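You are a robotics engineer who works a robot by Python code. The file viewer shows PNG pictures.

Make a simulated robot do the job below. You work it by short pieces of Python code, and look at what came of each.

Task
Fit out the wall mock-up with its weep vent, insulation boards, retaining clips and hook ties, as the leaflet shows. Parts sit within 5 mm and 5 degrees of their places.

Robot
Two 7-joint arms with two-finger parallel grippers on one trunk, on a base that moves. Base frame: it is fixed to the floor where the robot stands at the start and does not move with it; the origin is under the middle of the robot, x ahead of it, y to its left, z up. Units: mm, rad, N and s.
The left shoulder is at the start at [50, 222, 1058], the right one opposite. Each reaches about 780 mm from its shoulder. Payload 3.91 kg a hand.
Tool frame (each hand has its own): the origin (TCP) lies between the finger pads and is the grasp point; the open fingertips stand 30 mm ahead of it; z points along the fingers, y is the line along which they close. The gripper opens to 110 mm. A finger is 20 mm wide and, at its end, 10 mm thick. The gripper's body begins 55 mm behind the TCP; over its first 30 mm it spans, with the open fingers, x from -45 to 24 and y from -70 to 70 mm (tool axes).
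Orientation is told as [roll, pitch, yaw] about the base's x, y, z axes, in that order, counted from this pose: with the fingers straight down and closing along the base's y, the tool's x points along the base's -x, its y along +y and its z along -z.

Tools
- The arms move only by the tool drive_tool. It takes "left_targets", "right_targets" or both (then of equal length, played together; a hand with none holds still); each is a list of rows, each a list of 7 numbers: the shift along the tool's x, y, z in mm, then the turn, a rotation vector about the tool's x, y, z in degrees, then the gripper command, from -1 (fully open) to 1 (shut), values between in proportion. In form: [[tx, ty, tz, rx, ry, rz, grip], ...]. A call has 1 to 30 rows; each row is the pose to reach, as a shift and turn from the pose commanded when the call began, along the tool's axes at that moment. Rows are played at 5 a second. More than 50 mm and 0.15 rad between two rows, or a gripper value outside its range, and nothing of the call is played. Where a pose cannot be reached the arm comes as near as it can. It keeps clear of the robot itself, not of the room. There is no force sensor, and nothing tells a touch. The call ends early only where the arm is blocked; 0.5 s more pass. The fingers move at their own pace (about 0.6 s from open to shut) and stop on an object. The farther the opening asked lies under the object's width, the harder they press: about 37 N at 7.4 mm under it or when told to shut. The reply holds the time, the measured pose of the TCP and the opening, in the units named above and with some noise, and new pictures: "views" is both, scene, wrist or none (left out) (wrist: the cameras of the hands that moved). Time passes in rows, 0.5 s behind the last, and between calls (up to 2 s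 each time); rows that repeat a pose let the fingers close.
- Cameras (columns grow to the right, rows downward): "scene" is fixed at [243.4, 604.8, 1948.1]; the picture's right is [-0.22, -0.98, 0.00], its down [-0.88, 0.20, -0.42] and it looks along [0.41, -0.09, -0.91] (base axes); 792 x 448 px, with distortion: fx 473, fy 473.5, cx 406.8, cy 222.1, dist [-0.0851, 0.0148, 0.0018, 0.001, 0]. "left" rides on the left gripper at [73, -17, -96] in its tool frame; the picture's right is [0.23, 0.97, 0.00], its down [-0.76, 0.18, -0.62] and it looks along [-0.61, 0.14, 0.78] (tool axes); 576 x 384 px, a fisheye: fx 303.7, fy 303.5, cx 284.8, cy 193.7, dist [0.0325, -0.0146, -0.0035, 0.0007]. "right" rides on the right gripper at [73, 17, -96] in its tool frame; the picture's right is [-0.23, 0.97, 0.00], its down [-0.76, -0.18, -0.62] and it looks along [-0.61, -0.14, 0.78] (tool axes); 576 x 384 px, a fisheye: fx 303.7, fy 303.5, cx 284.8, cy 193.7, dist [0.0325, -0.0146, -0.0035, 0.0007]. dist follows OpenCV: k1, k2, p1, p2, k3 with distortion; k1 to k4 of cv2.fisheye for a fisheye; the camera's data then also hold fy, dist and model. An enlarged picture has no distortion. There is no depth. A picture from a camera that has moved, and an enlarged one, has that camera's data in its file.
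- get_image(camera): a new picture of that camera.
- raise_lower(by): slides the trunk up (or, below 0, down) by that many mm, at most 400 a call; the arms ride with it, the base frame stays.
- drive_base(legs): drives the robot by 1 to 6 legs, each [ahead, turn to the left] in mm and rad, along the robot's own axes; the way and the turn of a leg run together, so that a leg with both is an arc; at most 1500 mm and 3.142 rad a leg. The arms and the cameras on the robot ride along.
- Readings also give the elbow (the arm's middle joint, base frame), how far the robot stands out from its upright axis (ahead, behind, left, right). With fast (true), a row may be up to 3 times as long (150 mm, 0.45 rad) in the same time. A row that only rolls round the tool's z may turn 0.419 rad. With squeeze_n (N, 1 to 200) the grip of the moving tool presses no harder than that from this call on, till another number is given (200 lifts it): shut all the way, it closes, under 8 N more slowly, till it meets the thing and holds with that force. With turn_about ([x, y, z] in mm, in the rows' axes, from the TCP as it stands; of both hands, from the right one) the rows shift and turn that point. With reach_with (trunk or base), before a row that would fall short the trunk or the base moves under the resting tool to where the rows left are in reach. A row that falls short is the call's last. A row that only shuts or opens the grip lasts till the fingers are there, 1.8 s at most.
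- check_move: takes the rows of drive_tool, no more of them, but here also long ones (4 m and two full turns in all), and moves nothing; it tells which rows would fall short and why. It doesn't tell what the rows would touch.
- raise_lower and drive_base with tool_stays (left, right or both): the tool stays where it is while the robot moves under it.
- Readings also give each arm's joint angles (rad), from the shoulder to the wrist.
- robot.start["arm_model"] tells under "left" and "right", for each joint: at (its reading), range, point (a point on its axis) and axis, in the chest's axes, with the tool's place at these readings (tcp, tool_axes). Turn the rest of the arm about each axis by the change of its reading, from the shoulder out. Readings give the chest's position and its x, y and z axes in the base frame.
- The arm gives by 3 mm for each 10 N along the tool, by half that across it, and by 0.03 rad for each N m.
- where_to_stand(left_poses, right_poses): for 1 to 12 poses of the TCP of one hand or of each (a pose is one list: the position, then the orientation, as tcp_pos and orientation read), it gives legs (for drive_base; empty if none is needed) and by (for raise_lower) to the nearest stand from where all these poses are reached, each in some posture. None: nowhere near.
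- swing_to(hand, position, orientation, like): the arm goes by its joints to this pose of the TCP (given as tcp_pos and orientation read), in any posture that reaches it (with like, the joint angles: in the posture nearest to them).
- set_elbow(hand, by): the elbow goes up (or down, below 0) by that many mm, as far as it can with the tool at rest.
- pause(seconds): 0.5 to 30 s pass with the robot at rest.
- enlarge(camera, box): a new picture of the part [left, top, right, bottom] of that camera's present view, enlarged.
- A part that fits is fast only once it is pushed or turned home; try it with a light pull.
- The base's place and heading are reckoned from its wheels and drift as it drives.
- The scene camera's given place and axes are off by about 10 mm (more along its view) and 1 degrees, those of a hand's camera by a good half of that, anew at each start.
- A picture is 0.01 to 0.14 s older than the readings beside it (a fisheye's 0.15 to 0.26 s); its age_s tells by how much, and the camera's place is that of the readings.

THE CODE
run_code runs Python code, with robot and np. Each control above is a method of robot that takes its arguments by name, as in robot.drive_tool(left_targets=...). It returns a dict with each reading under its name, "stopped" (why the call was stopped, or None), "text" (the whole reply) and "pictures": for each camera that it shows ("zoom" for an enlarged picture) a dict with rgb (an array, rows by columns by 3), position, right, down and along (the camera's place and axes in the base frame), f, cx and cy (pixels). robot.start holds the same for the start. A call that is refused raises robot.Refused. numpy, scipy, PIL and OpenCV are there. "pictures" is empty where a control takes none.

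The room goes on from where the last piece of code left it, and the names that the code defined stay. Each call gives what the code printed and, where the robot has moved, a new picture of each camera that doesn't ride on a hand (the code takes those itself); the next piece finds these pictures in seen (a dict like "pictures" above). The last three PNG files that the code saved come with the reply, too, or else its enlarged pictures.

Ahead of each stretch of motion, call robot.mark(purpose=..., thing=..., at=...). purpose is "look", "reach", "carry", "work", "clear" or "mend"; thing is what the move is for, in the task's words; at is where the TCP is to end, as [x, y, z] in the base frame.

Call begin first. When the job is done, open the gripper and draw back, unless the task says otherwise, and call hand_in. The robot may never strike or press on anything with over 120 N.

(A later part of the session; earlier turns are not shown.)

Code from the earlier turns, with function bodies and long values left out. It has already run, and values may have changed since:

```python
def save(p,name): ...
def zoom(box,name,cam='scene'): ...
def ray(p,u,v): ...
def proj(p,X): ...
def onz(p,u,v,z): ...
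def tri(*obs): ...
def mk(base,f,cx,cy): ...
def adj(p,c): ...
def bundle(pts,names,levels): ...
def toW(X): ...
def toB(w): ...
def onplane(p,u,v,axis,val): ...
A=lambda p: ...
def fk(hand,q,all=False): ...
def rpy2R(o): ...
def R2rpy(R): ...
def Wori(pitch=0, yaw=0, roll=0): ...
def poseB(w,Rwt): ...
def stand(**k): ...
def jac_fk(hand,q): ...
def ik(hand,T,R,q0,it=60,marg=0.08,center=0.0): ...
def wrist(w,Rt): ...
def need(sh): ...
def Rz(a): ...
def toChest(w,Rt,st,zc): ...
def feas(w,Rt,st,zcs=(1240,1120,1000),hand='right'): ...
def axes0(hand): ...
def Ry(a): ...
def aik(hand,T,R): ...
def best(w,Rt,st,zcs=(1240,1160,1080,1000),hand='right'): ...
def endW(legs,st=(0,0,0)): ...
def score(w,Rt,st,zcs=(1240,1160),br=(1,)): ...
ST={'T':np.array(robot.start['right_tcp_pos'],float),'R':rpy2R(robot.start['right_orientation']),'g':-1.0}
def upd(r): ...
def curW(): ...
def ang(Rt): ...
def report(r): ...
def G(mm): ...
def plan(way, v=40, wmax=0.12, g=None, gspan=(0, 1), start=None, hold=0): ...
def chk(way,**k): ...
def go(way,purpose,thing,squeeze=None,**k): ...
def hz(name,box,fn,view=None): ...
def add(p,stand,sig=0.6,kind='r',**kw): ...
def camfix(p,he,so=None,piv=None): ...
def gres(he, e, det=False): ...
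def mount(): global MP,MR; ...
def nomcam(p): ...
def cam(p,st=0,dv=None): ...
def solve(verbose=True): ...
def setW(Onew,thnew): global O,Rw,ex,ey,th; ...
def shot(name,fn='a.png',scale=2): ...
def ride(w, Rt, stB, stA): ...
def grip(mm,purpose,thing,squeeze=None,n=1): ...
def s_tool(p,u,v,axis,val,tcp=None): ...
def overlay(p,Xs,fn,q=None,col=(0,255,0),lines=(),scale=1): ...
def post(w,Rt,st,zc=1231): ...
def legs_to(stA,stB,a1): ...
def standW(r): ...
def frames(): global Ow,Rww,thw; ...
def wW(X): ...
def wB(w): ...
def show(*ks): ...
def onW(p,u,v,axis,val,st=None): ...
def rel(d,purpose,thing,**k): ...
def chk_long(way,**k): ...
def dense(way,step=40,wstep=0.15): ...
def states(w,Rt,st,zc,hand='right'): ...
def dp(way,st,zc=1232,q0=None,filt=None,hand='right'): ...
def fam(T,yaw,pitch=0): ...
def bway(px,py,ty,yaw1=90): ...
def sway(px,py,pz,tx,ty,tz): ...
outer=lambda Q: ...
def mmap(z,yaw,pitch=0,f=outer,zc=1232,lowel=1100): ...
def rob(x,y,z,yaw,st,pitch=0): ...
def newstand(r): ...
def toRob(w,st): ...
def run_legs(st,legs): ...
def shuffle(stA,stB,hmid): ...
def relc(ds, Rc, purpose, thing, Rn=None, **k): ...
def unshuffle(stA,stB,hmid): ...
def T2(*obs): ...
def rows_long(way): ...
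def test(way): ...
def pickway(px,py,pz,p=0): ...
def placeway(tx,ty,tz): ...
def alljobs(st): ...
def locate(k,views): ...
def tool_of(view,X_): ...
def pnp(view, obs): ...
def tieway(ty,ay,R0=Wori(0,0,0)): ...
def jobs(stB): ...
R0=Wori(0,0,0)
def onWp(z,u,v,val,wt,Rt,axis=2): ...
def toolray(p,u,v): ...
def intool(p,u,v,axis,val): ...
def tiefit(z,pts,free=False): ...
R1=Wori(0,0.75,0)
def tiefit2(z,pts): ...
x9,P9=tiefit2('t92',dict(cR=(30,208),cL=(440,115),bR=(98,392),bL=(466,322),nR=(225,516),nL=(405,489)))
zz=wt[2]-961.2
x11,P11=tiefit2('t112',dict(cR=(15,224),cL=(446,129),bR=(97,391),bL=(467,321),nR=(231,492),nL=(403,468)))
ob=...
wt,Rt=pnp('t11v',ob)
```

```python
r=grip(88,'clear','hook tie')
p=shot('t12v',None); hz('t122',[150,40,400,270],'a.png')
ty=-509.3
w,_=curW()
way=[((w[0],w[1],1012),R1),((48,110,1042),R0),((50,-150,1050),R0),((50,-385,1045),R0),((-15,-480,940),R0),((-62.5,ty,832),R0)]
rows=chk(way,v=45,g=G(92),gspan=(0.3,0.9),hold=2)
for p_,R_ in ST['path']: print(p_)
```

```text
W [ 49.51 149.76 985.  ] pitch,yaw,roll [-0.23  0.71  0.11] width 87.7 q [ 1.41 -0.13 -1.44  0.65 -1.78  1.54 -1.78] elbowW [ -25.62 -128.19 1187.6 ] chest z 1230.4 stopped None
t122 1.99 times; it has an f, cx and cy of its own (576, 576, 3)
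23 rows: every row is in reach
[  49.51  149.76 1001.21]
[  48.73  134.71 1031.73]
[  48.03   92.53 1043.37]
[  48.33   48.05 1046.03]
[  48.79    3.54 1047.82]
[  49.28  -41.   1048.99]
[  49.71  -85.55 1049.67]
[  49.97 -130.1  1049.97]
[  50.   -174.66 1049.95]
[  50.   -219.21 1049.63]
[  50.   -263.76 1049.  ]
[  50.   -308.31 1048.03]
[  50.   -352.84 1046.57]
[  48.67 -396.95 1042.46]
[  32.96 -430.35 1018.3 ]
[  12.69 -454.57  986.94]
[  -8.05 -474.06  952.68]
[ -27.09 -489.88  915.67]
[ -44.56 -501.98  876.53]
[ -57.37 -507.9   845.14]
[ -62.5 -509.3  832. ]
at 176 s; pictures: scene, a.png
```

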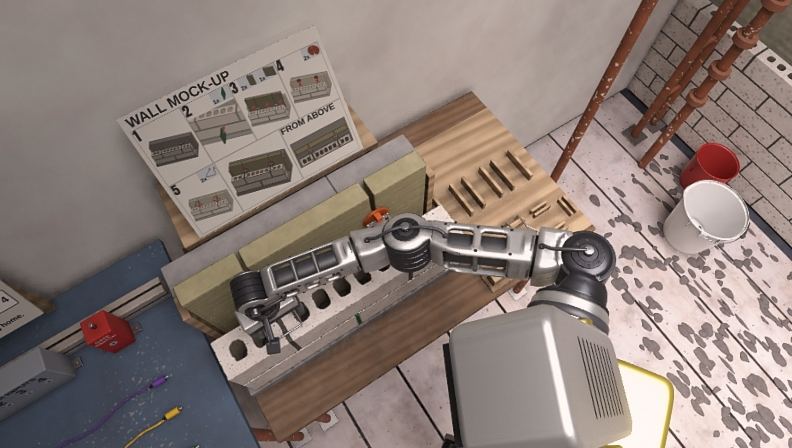

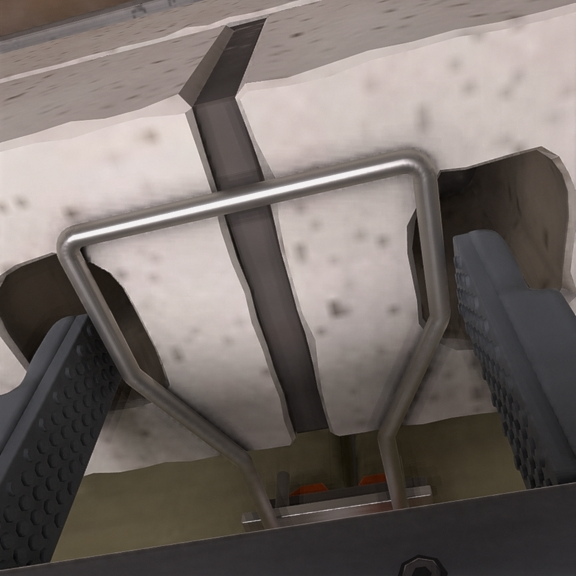

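```python
way=[((w[0],w[1],1004),R1),((w[0],w[1],1020),R1),((48,110,1044),R0),((50,-150,1050),R0),((50,-385,1045),R0),((-15,-480,940),R0),((-62.5,ty,828),R0)]
rows=chk(way,v=42,g=G(92),gspan=(0.3,0.9),hold=2); print([p_.round(1).tolist() for p_,_ in ST['path'][:4]])
r=go(way,'reach','hook tie',v=42,g=G(92),gspan=(0.3,0.9),hold=2)
p=shot('u1',None); hz('u11',[150,30,390,270],'a.png'); zoom([215,255,315,345],'b.png')
```

```text
25 rows: every row is in reach
[[49.5, 149.8, 999.8], [49.1, 142.9, 1030.7], [48.0, 105.2, 1044.3], [48.2, 64.5, 1046.3]]
W [ -62.63 -508.17  827.  ] pitch,yaw,roll [0.23 0.13 0.06] width 91.9 q [ 1.19  1.99 -2.29  2.12 -2.16  0.61 -2.18] elbowW [-165.81 -626.54 1264.5 ] chest z 1231.6 stopped None
u11 2.06 times; it has an f, cx and cy of its own (576, 576, 3)
b.png 4.86 times; it has an f, cx and cy of its own 2299.2 1095.7 -160.3
at 182 s; pictures: scene, a.png, b.png
```

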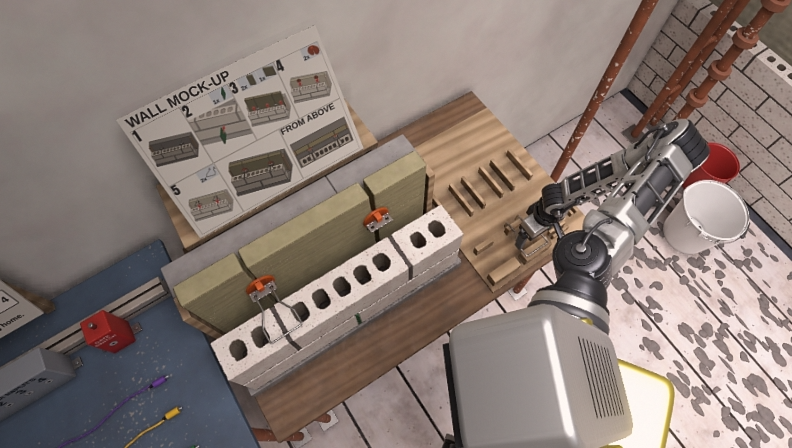

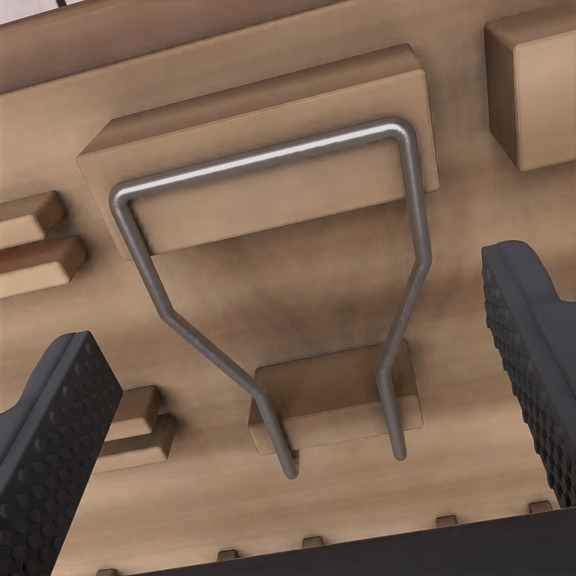

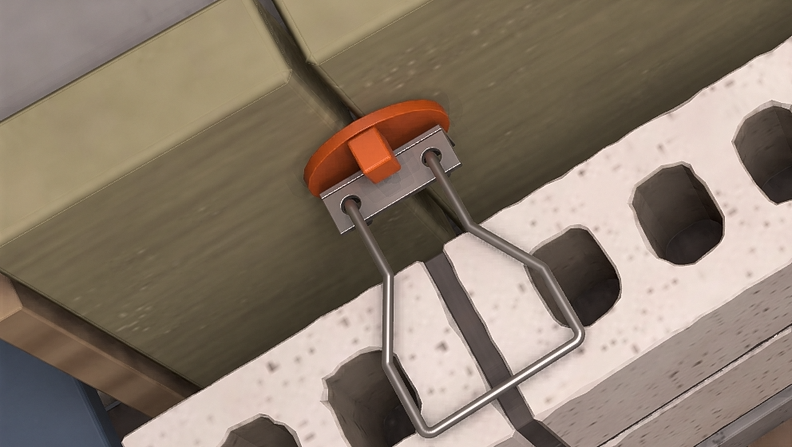

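```python
p=shot('u2',None); hz('u21',[170,40,370,240],'a.png')
xu=tiefit('u11',dict(cR=(115,192),cL=(404,124),bR=(167,315),bL=(424,260),nR=(260,394),nL=(383,372),hR=(291,473),hL=(401,455)))
for n,(u,v) in dict(blkR=(122,260),blkL=(439,189),cleat1=(69,283),cleat2=(166,460),cleat3=(152,432)).items(): print(n,intool('u11',u,v,2,xu[2]+2))
```

```text
u21 2.54 times; it has an f, cx and cy of its own (576, 576, 3)
tie origin in tool [-0.7  -1.78 61.36] rot [-0.12 -0.29  0.05] cost 5.8 hooks [-78.23 -21.75  61.  ] [-78.26  18.05  60.92]
blkR [ 11.8  -46.28  63.36]
blkL [11.53 42.52 63.36]
cleat1 [  8.64 -64.08  63.36]
cleat2 [-63.84 -64.09  63.36]
cleat3 [-50.18 -63.64  63.36]
at 182 s; pictures: a.png
```

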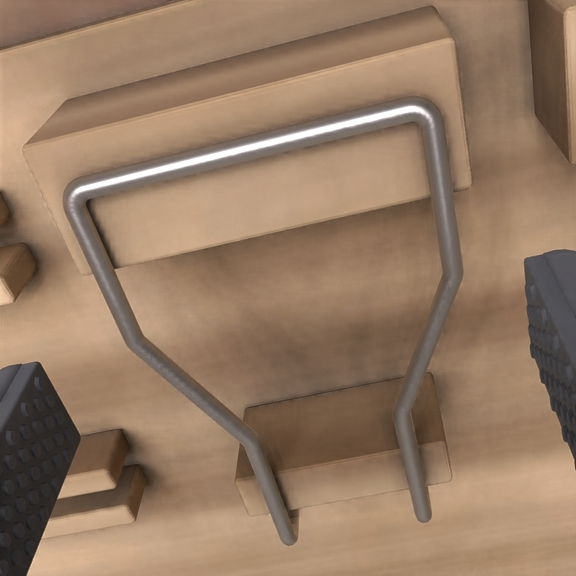

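```python
xu=tiefit('u21',dict(cR=(71,193),cL=(431,106),bR=(135,342),bL=(453,274),nR=(252,440),nL=(402,414),hR=(289,537),hL=(423,515)))
r=relc([[1.0,-1.6,-20],[1.2,-1.8,-39]],R0,'reach','hook tie',v=12,g=G(90),hold=1)
p=shot('u3',None); hz('u31',[170,50,380,260],'a.png')
```

```text
tie origin in tool [-0.96 -1.73 61.57] rot [-0.03 -0.08  0.14] cost 3.9 hooks [-78.47 -21.82  61.47] [-78.56  17.98  61.45]
W [ -62.29 -509.34  790.  ] pitch,yaw,roll [0.23 0.13 0.06] width 90.5 q [ 1.07  1.8  -2.32  2.   -2.31  0.45 -1.92] elbowW [-116.7  -611.53 1246.5 ] chest z 1230.7 stopped None
u31 2.45 times; it has an f, cx and cy of its own (576, 576, 3)
at 183 s; pictures: scene, a.png
```

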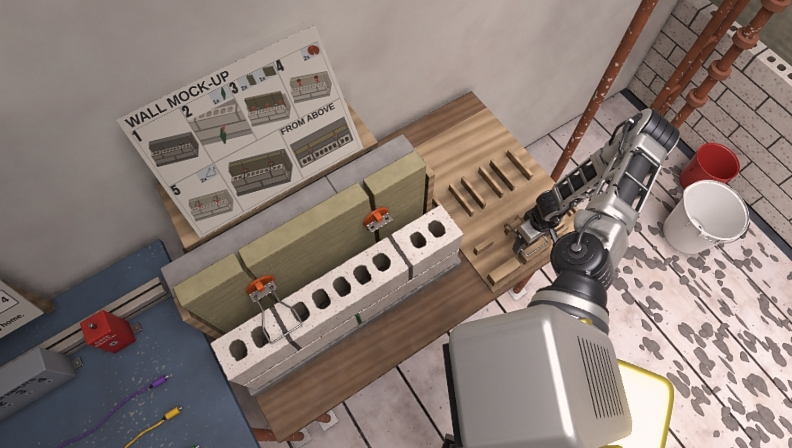

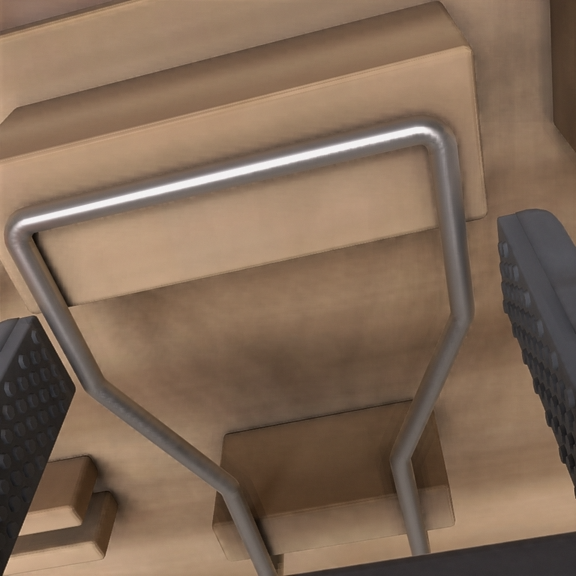

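```python
xu=tiefit('u31',dict(cR=(14,225),cL=(441,129),bR=(95,387),bL=(462,317),nR=(230,486),nL=(401,463)))
robot.mark(purpose='reach',thing='hook tie',at=[float(x) for x in ST['T']])
r=robot.drive_tool(right_targets=[[0,0,0,0,0,0,1]],squeeze_n=30); ST['g']=1; upd(r); report(r)
p=shot('u4',None); hz('u41',[170,50,380,260],'a.png')
w,_=curW()
way=[((w[0],w[1],835),R0),((-22,-485,940),R0),((48,-395,1050),R0),((43,-260,1058),R0),((44,-151.8,1042),Wori(0,0.5,0))]
rows=chk(way,v=42,hold=2)
for p_,R_ in ST['path']: print(p_)
```

```text
tie origin in tool [-0.18 -0.5  23.98] rot [-0.18 -0.01  0.33] cost 6.4 hooks [-77.62 -20.85  24.02] [-77.84  18.95  23.9 ]
W [ -62.8  -509.91  790.  ] pitch,yaw,roll [0.23 0.13 0.06] width 79.6 q [ 1.07  1.8  -2.33  2.   -2.32  0.45 -1.92] elbowW [-116.7  -611.53 1246.5 ] chest z 1230.7 stopped None
u41 2.45 times; it has an f, cx and cy of its own (576, 576, 3)
18 rows: every row is in reach
[ -62.8  -509.91  804.55]
[ -62.77 -509.89  837.29]
[ -54.08 -505.25  875.81]
[ -37.43 -495.56  910.85]
[ -19.71 -483.22  944.51]
[  -0.84 -468.28  976.45]
[  19.   -450.18 1006.09]
[  37.59 -427.09 1032.85]
[  48.   -393.64 1050.2 ]
[  46.63 -353.88 1054.33]
[  44.59 -313.99 1056.73]
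[  43.14 -274.02 1057.9 ]
[  43.01 -234.05 1056.83]
[  43.22 -194.44 1051.28]
[  43.69 -164.19 1044.93]
[  44.  -151.8 1042. ]
at 184 s; pictures: scene, a.png
```

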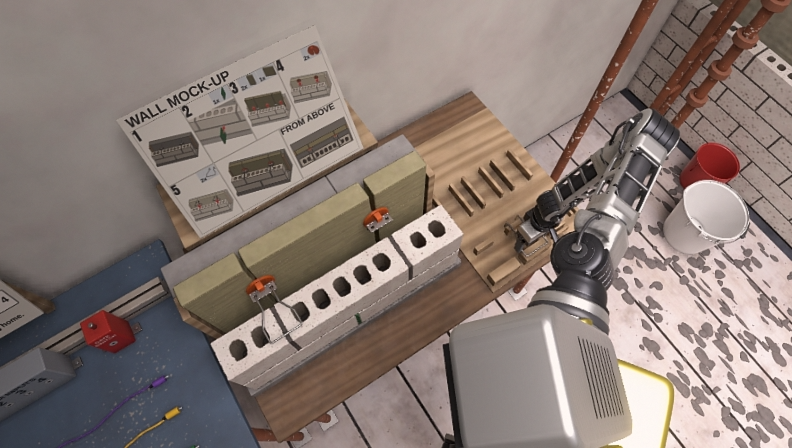

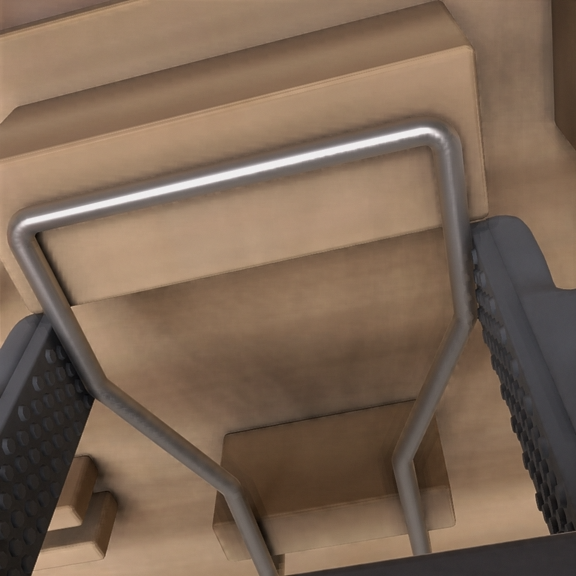

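```python
R2=Wori(0,0.5,0)
way=[((w[0],w[1],835),R0),((-22,-485,940),R0),((48,-395,1050),R0),((43,-250,1060),R0),((44,-160,1050),R2),((48.5,-152.3,1021),R2)]
rows=chk(way,v=40,hold=2); print([p_.round(1).tolist() for p_,_ in ST['path'][-6:]])
r=go(way,'carry','hook tie',v=40,hold=2)
p=shot('u5',None); hz('u51',[245,180,345,275],'a.png'); hz('u52',[160,40,400,280],'b.png')
```

```text
19 rows: every row is in reach
[[43.7, -287.0, 1059.3], [43.0, -248.2, 1060.0], [43.1, -209.4, 1058.5], [43.6, -170.9, 1053.7], [46.6, -153.8, 1033.1], [48.5, -152.3, 1021.0]]
W [  50.57 -151.41 1018.3 ] pitch,yaw,roll [ 0.17  0.3  -0.06] width 79.7 q [ 1.1   0.95 -1.08  2.04 -1.77  1.77 -1.55] elbowW [  36.01 -435.81 1154.  ] chest z 1231.0 stopped None
u51 5.59 times; it has an f, cx and cy of its own (576, 576, 3)
u52 2.09 times; it has an f, cx and cy of its own (576, 576, 3)
at 188 s; pictures: scene, a.png, b.png
```

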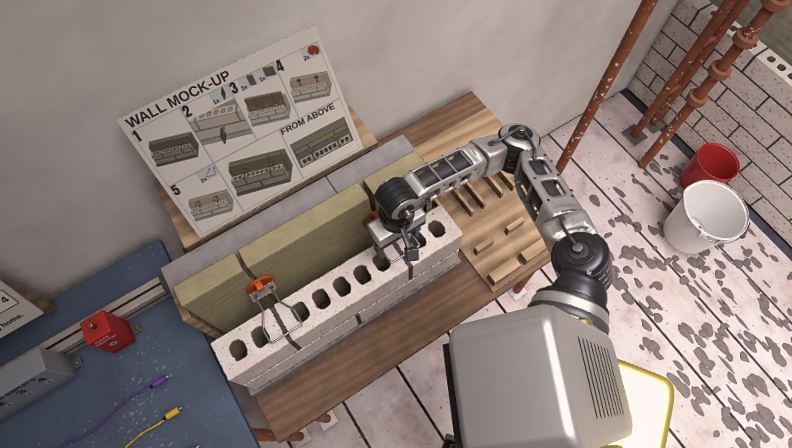

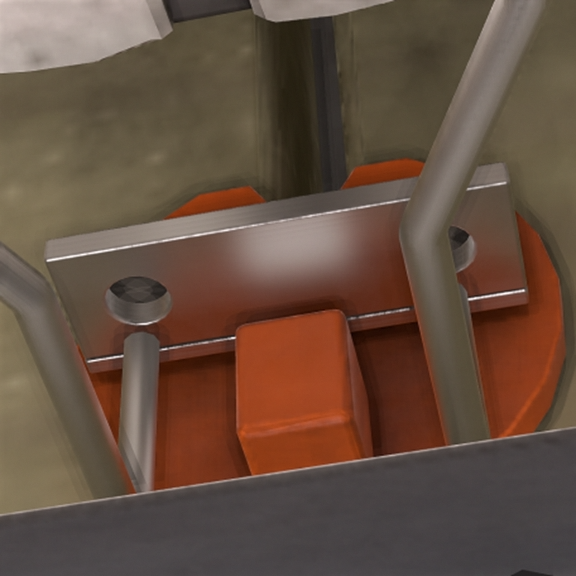

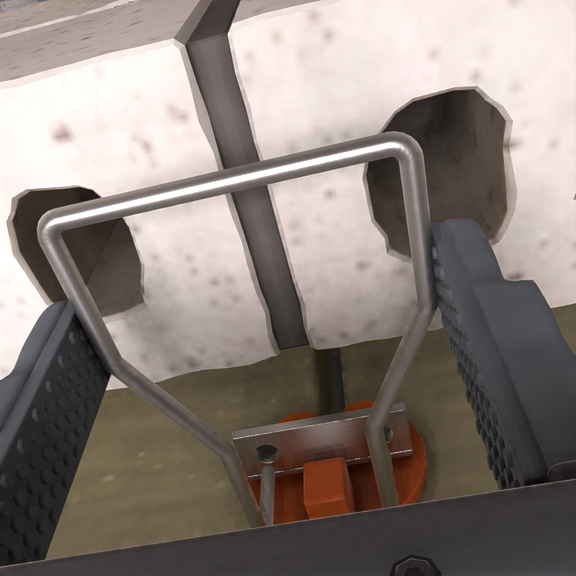

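```python
p=shot('u6',None); hz('u61',[245,180,345,275],'a.png'); hz('u62',[430,90,560,220],'b.png'); hz('u63',[50,100,190,240],'c.png')
xu,Pu=tiefit2('u52',dict(cR=(45,222),cL=(413,142),bR=(112,364),bL=(427,305),nR=(230,449),nL=(376,429)))
print('tips',Pu([-78.5,-19.9,29.3]),Pu([-78.5,19.9,29.3]))
ob=[('u51','aRh_r',139,301),('u51','aR_fr',47,261),('u51','aR_fl',509,181),('u51','aR_bl',528,302),('u52','jRr',187,42),('u52','jRl',229,35),('u52','jRbr',275,355),('u52','jRbl',313,348)]
wt,Rt=pnp('u5',ob); zz=wt[2]-961.2
print('holeR',intool('u51',139,301,2,zz),'holeL edge',intool('u51',476,248,2,zz))
for lst in ([(22,189),(82,186),(125,215),(143,260),(145,303),(108,320),(50,305),(8,220)],[(413,100),(475,87),(513,122),(513,200),(497,243),(400,260),(385,250),(365,165)]):
    print([onWp('u52',u,v,960.4,wt,Rt)[:2].round(1).tolist() for u,v in lst])
for xx in (-77,-78.5,-80): print(intool('u51',141,341,0,xx),intool('t61',141,335,0,xx))
```

```text
u61 5.59 times; it has an f, cx and cy of its own (576, 576, 3)
u62 2.36 times; it has an f, cx and cy of its own (576, 576, 3)
u63 2.81 times; it has an f, cx and cy of its own (576, 576, 3)
tie origin in tool [ 0.27  0.38 23.33] rot [-0.53 -0.26  0.41] cost 12.6
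tips [-78.22 -19.82  52.46] [-78.5   19.98  52.09]
TCP by picture [  51.17 -152.57 1017.78] [0.14 0.69 0.03] minus reading [ 0.6  -1.17 -0.52  0.09  0.03  0.39] cost 30.8
holeR [-76.93 -19.72  56.58] holeL edge [-77.65  24.18  56.58]
[[22.8, -208.6], [25.3, -193.4], [35.0, -185.9], [48.4, -186.1], [61.6, -190.6], [64.8, -203.3], [56.3, -217.4], [29.7, -216.2]]
[[22.8, -109.6], [23.0, -95.3], [32.9, -86.8], [52.9, -86.9], [64.4, -91.2], [63.8, -117.4], [59.9, -121.0], [35.5, -122.8]]
[-77.   -19.24  49.53] [-77.   -19.27  50.53]
[-78.5  -19.69  50.98] [-78.5  -19.71  51.99]
[-80.   -20.13  52.43] [-80.   -20.16  53.44]
at 188 s; pictures: a.png, b.png, c.png
```

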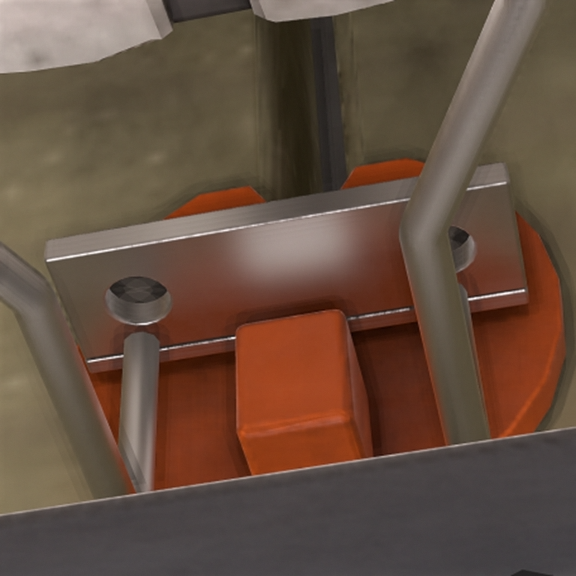

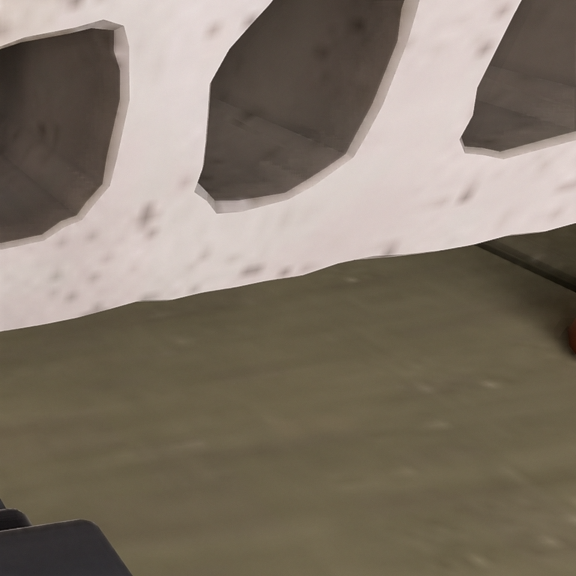

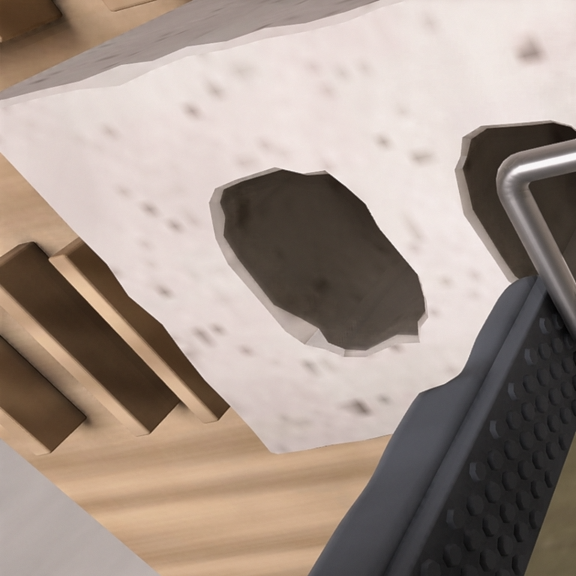

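```python
r=relc([[-2.2,0,-1.2]],R2,'carry','hook tie',v=3,hold=1)
p=shot('u7',None); hz('u71',[245,180,345,275],'a.png')
```

```text
W [  48.95 -152.12 1017.1 ] pitch,yaw,roll [ 0.17  0.3  -0.06] width 79.7 q [ 1.09  0.95 -1.08  2.05 -1.77  1.77 -1.55] elbowW [  36.01 -435.81 1154.  ] chest z 1231.0 stopped None
u71 5.59 times; it has an f, cx and cy of its own (576, 576, 3)
at 189 s; pictures: scene, a.png
```

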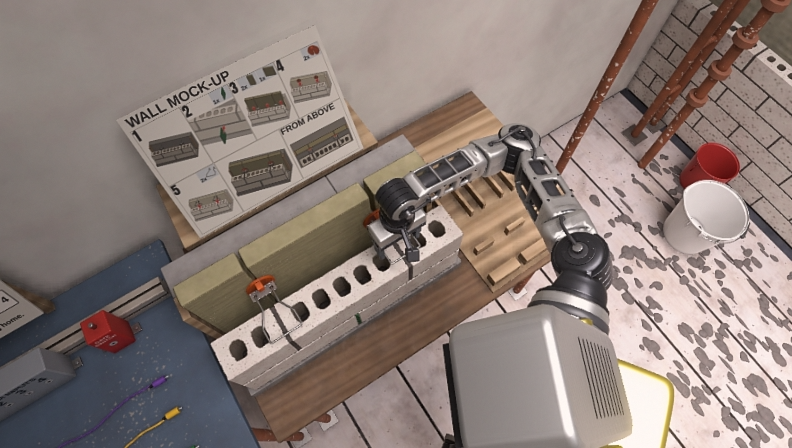

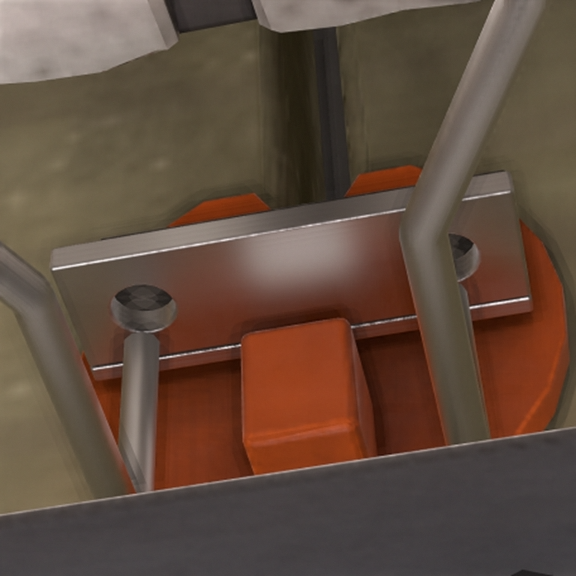

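```python
r=relc([[-0.2,0,-10]],R2,'carry','hook tie',v=4,hold=1)
p=shot('u8',None); hz('u81',[245,180,345,275],'a.png')
```

```text
W [  48.79 -152.28 1009.5 ] pitch,yaw,roll [0.17 0.3  0.06] width 79.7 q [ 1.08  0.95 -1.09  2.05 -1.79  1.76 -1.55] elbowW [  35.38 -436.12 1153.3 ] chest z 1231.0 stopped None
u81 5.59 times; it has an f, cx and cy of its own (576, 576, 3)
at 190 s; pictures: scene, a.png
```

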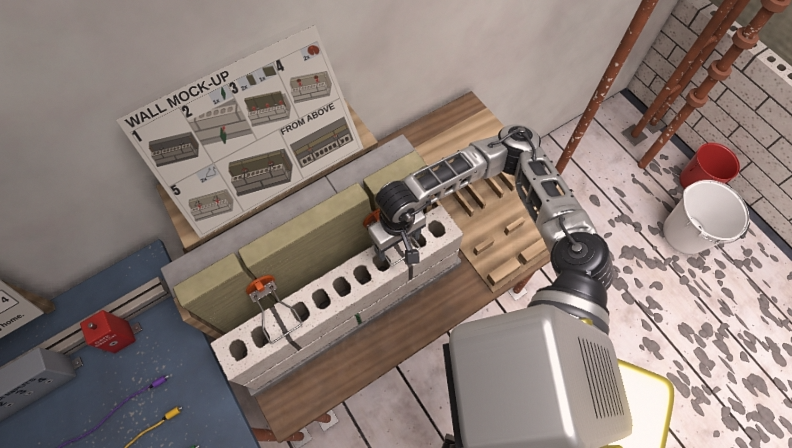

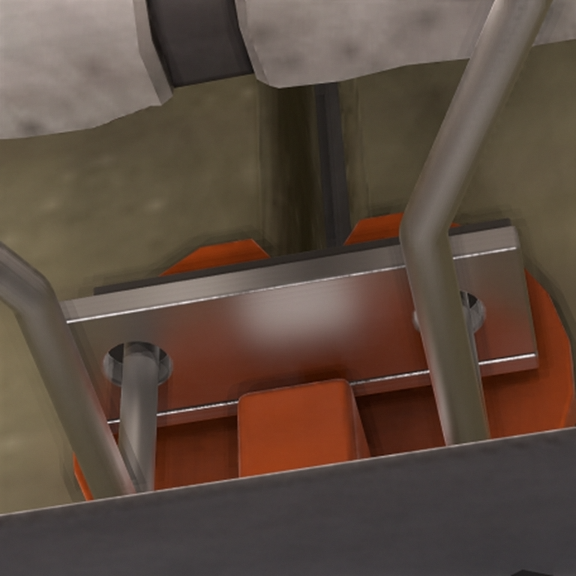

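```python
ob=[('u81','aRh_r',138,367),('u81','aR_fl',520,248),('u81','aR_bl',538,368),('u81','aRh_l',449,316)]
wt,Rt=pnp('u8',ob)
dz=float(np.clip(986.0-(wt[2]+curW()[0][2])/2,-24,-20)); print(dz)
r=relc([[0.1,0.2,dz]],R2,'carry','hook tie',v=7,hold=1)
p=shot('u9',None); hz('u91',[245,180,345,275],'a.png'); hz('u92',[170,50,380,260],'b.png')
```

```text
TCP by picture [  48.47 -152.05 1009.03] [0.14 0.42 0.07] minus reading [-0.32  0.23 -0.47  0.01  0.03  0.11] cost 0.9
-23.26327420108578
W [  47.94 -152.3   987.4 ] pitch,yaw,roll [0.17 0.3  0.06] width 79.7 q [ 1.04  0.95 -1.12  2.03 -1.84  1.71 -1.56] elbowW [  32.68 -436.89 1141.9 ] chest z 1231.2 stopped None
u91 5.59 times; it has an f, cx and cy of its own (576, 576, 3)
u92 2.45 times; it has an f, cx and cy of its own (576, 576, 3)
at 192 s; pictures: scene, a.png, b.png
```

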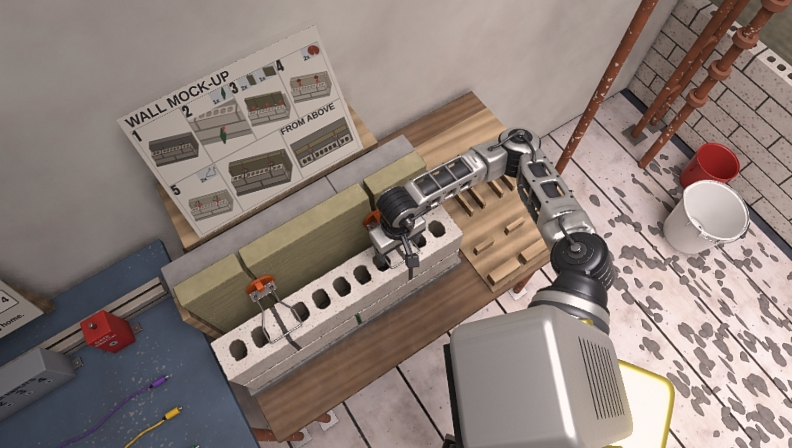

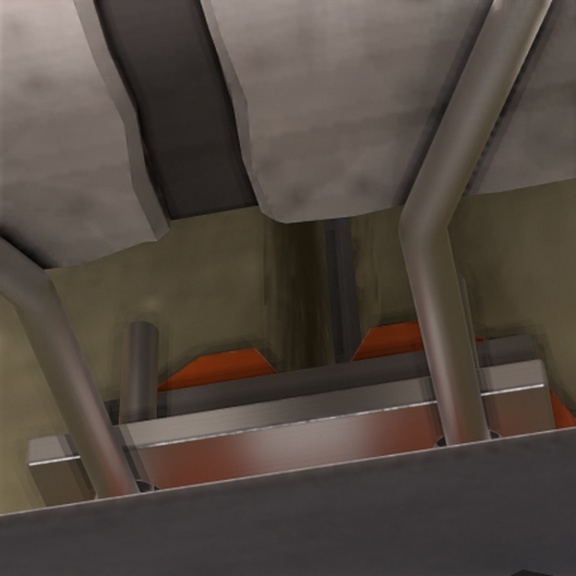

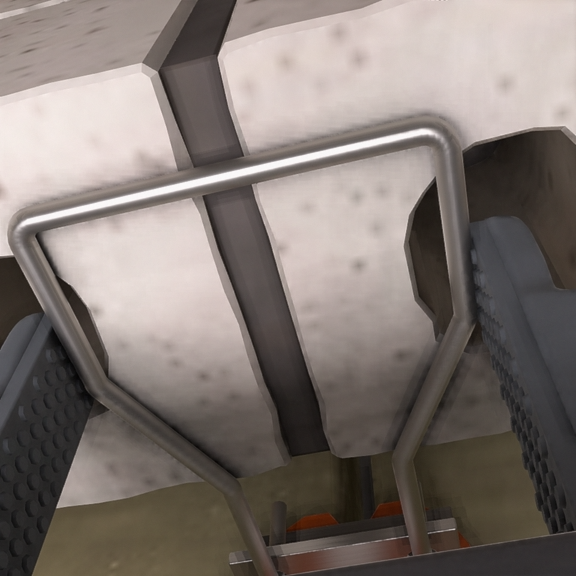

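```python
r=grip(88,'clear','hook tie')
p=shot('u10',None); hz('u102',[150,40,400,270],'a.png')
w,_=curW()
way=[((w[0],w[1],1006),R2),((w[0],w[1],1024),R2),((48,-200,1065),R0),((50,-420,1085),R0)]
rows=chk(way,v=38,g=-1,gspan=(0.3,0.9)); print([p_.round(1).tolist() for p_,_ in ST['path']])
```

```text
W [  47.5  -151.41  984.2 ] pitch,yaw,roll [0.17 0.3  0.06] width 87.3 q [ 1.03  0.95 -1.12  2.03 -1.85  1.7  -1.56] elbowW [  33.33 -438.7  1143.1 ] chest z 1230.9 stopped None
u102 1.99 times; it has an f, cx and cy of its own (576, 576, 3)
11 rows: every row is in reach
[[47.5, -151.4, 997.1], [47.5, -151.5, 1026.0], [47.7, -173.4, 1052.7], [48.1, -205.7, 1066.2], [48.4, -240.5, 1072.6], [48.7, -275.6, 1077.5], [49.0, -310.8, 1080.9], [49.4, -346.1, 1083.2], [49.7, -381.4, 1084.5], [49.9, -408.7, 1085.0], [50.0, -420.0, 1085.0]]
at 192 s; pictures: scene, a.png
```

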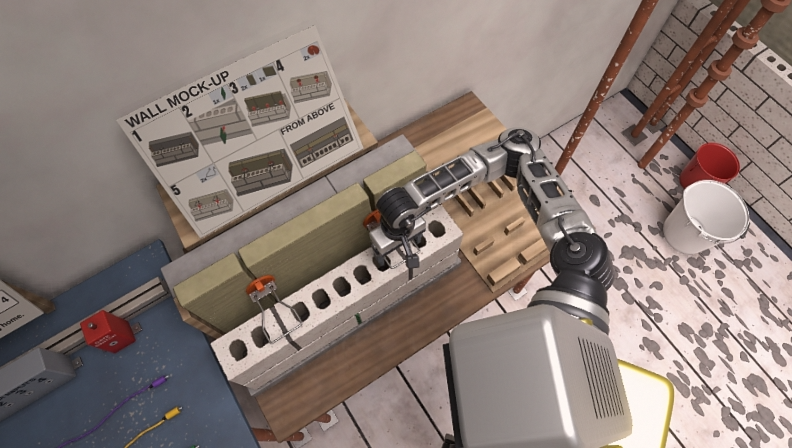

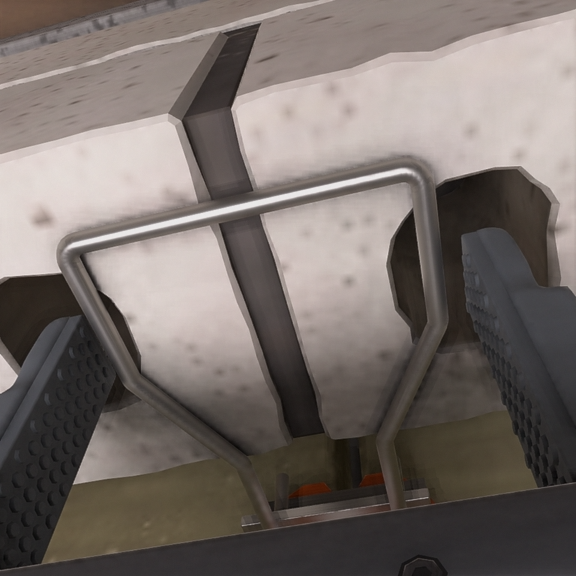

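```python
r=go(way,'clear','hook tie',v=38,g=-1,gspan=(0.3,0.9))
zA=zoom([345,190,445,280],'a.png'); zB=zoom([215,255,315,345],'b.png'); zC=zoom([150,120,480,400],'c.png')
```

```text
W [  50.83 -417.52 1086.1 ] pitch,yaw,roll [-0.06  0.08 -0.11] width 109.8 q [ 1.08  2.   -1.04  2.21 -1.36  1.52 -2.3 ] elbowW [-156.74 -618.87 1289.6 ] chest z 1227.3 stopped None
a.png 4.96 times; it has an f, cx and cy of its own 2347.4 454.9 159.5
b.png 4.86 times; it has an f, cx and cy of its own 2299.2 1095.7 -160.3
c.png 1.54 times; it has an f, cx and cy of its own 730.4 544.6 162.9
at 195 s; pictures: scene, a.png, b.png, c.png
```

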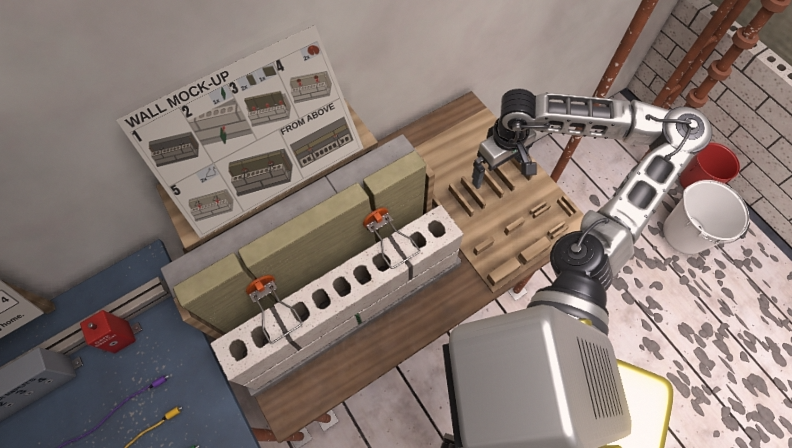

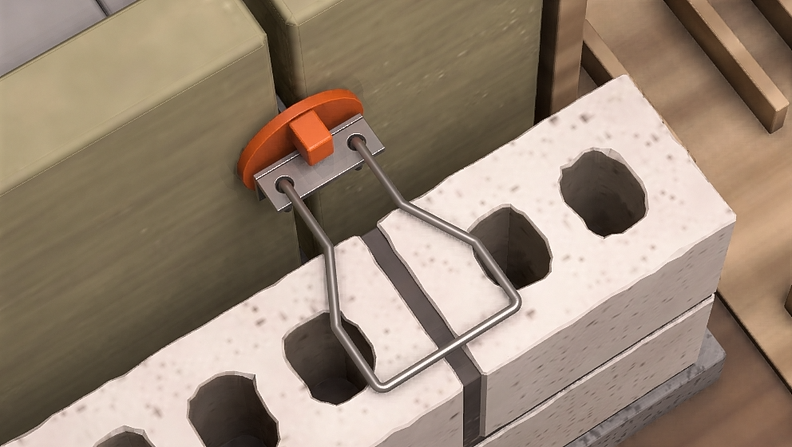

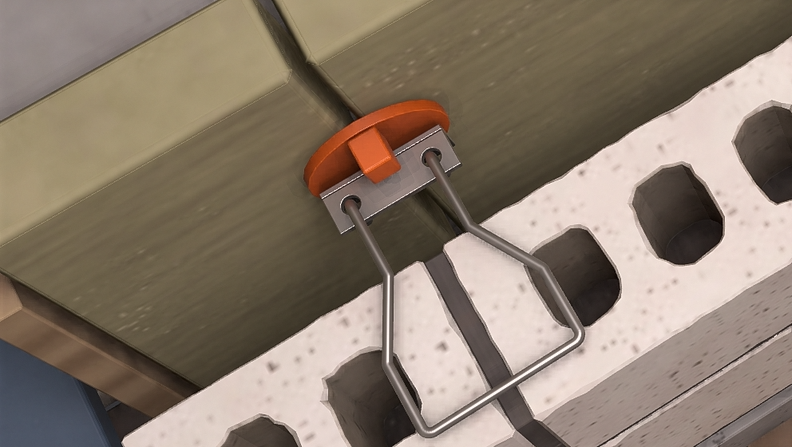

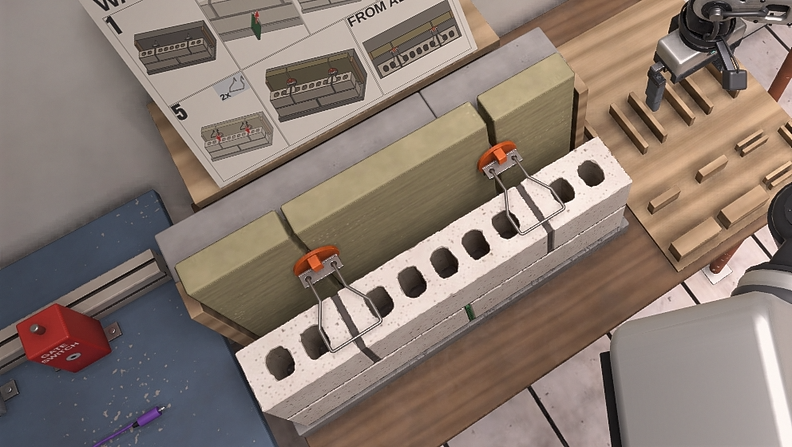

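```python
for nm,z_,d in (('right',zA,dict(hL=(283,184),hR=(356,141),cL=(380,392),cR=(521,303))),('left',zB,dict(hL=(350,204),hR=(431,157),cL=(426,437),cR=(584,338)))):
    P_={n:onW(z_,u,v,2,963 if n[0]=='c' else 961.2) for n,(u,v) in d.items()}
    h=(P_['hL']+P_['hR'])/2; c=(P_['cL']+P_['cR'])/2
    print(nm,'holes',h,'loop',c,'yaw',np.degrees(np.arctan2(h[1]-c[1],h[0]-c[0])))
zD=zoom([160,235,270,325],'a.png'); zE=zoom([335,130,445,220],'b.png'); zF=zoom([330,290,390,345],'c.png')
```

```text
right holes [ 129.33 -151.44  961.2 ] loop [  17.73 -152.02  963.  ] yaw 0.29815333658712645
left holes [129.21 152.16 961.2 ] loop [ 17.74 151.22 963.  ] yaw 0.48538177359430446
a.png 4.83 times; it has an f, cx and cy of its own 2285.7 1342.5 -62.4
b.png 4.94 times; it has an f, cx and cy of its own 2335.8 479.6 457.2
c.png 8.03 times; it has an f, cx and cy of its own 3798.5 774.3 -545.6
at 195 s; pictures: a.png, b.png, c.png
```

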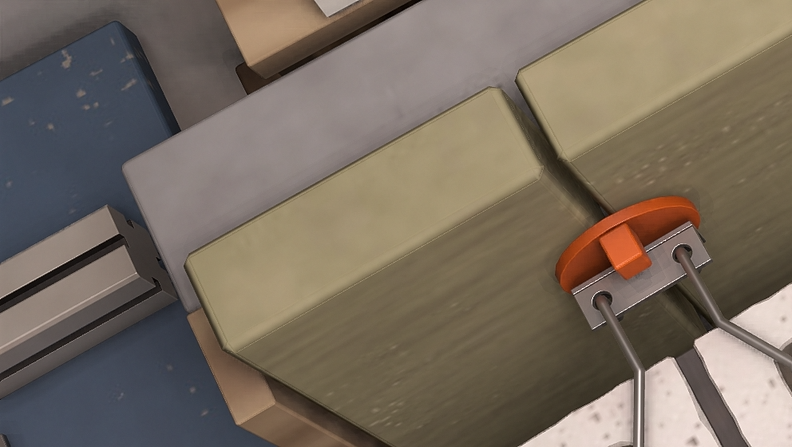

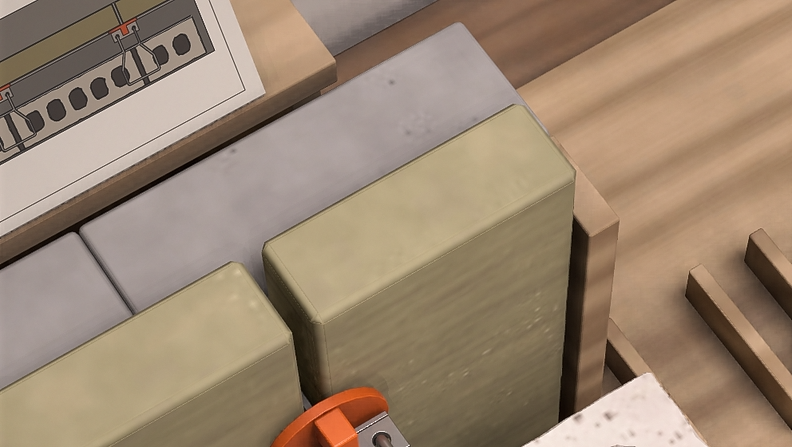

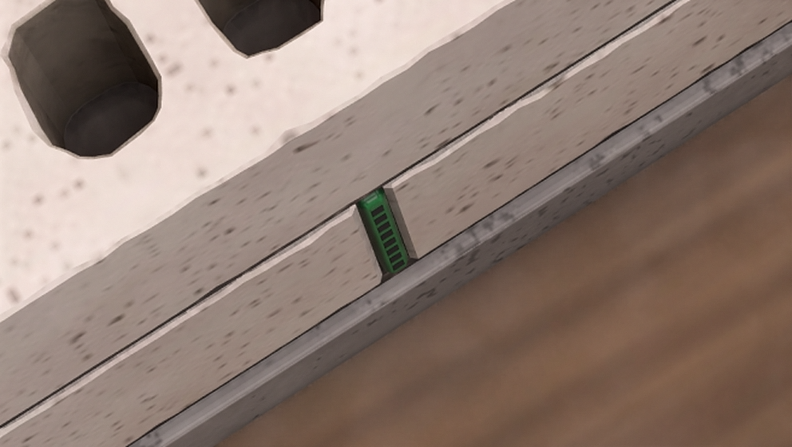

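```python
for nm,z_,l in (('left',zD,[(185,263),(497,85),(545,172),(226,351)]),('centreL',zD,[(515,72),(564,160)]),('centreR',zE,[(237,260),(293,338)]),('right',zE,[(262,245),(518,102),(577,178),(318,323)])):
    print(nm,[onW(z_,u,v,2,1057)[:2].round(1).tolist() for u,v in l])
```

```text
left [[197.3, 296.2], [198.7, 156.4], [152.0, 156.0], [153.3, 296.1]]
centreL [[199.9, 147.5], [152.4, 147.1]]
centreR [[198.8, -144.2], [151.7, -144.6]]
right [[199.2, -157.4], [199.2, -294.8], [150.6, -294.5], [152.0, -157.6]]
at 195 s; pictures: none, as the robot has not moved
```

Request:
hand_in()

```text
Handed in.
```

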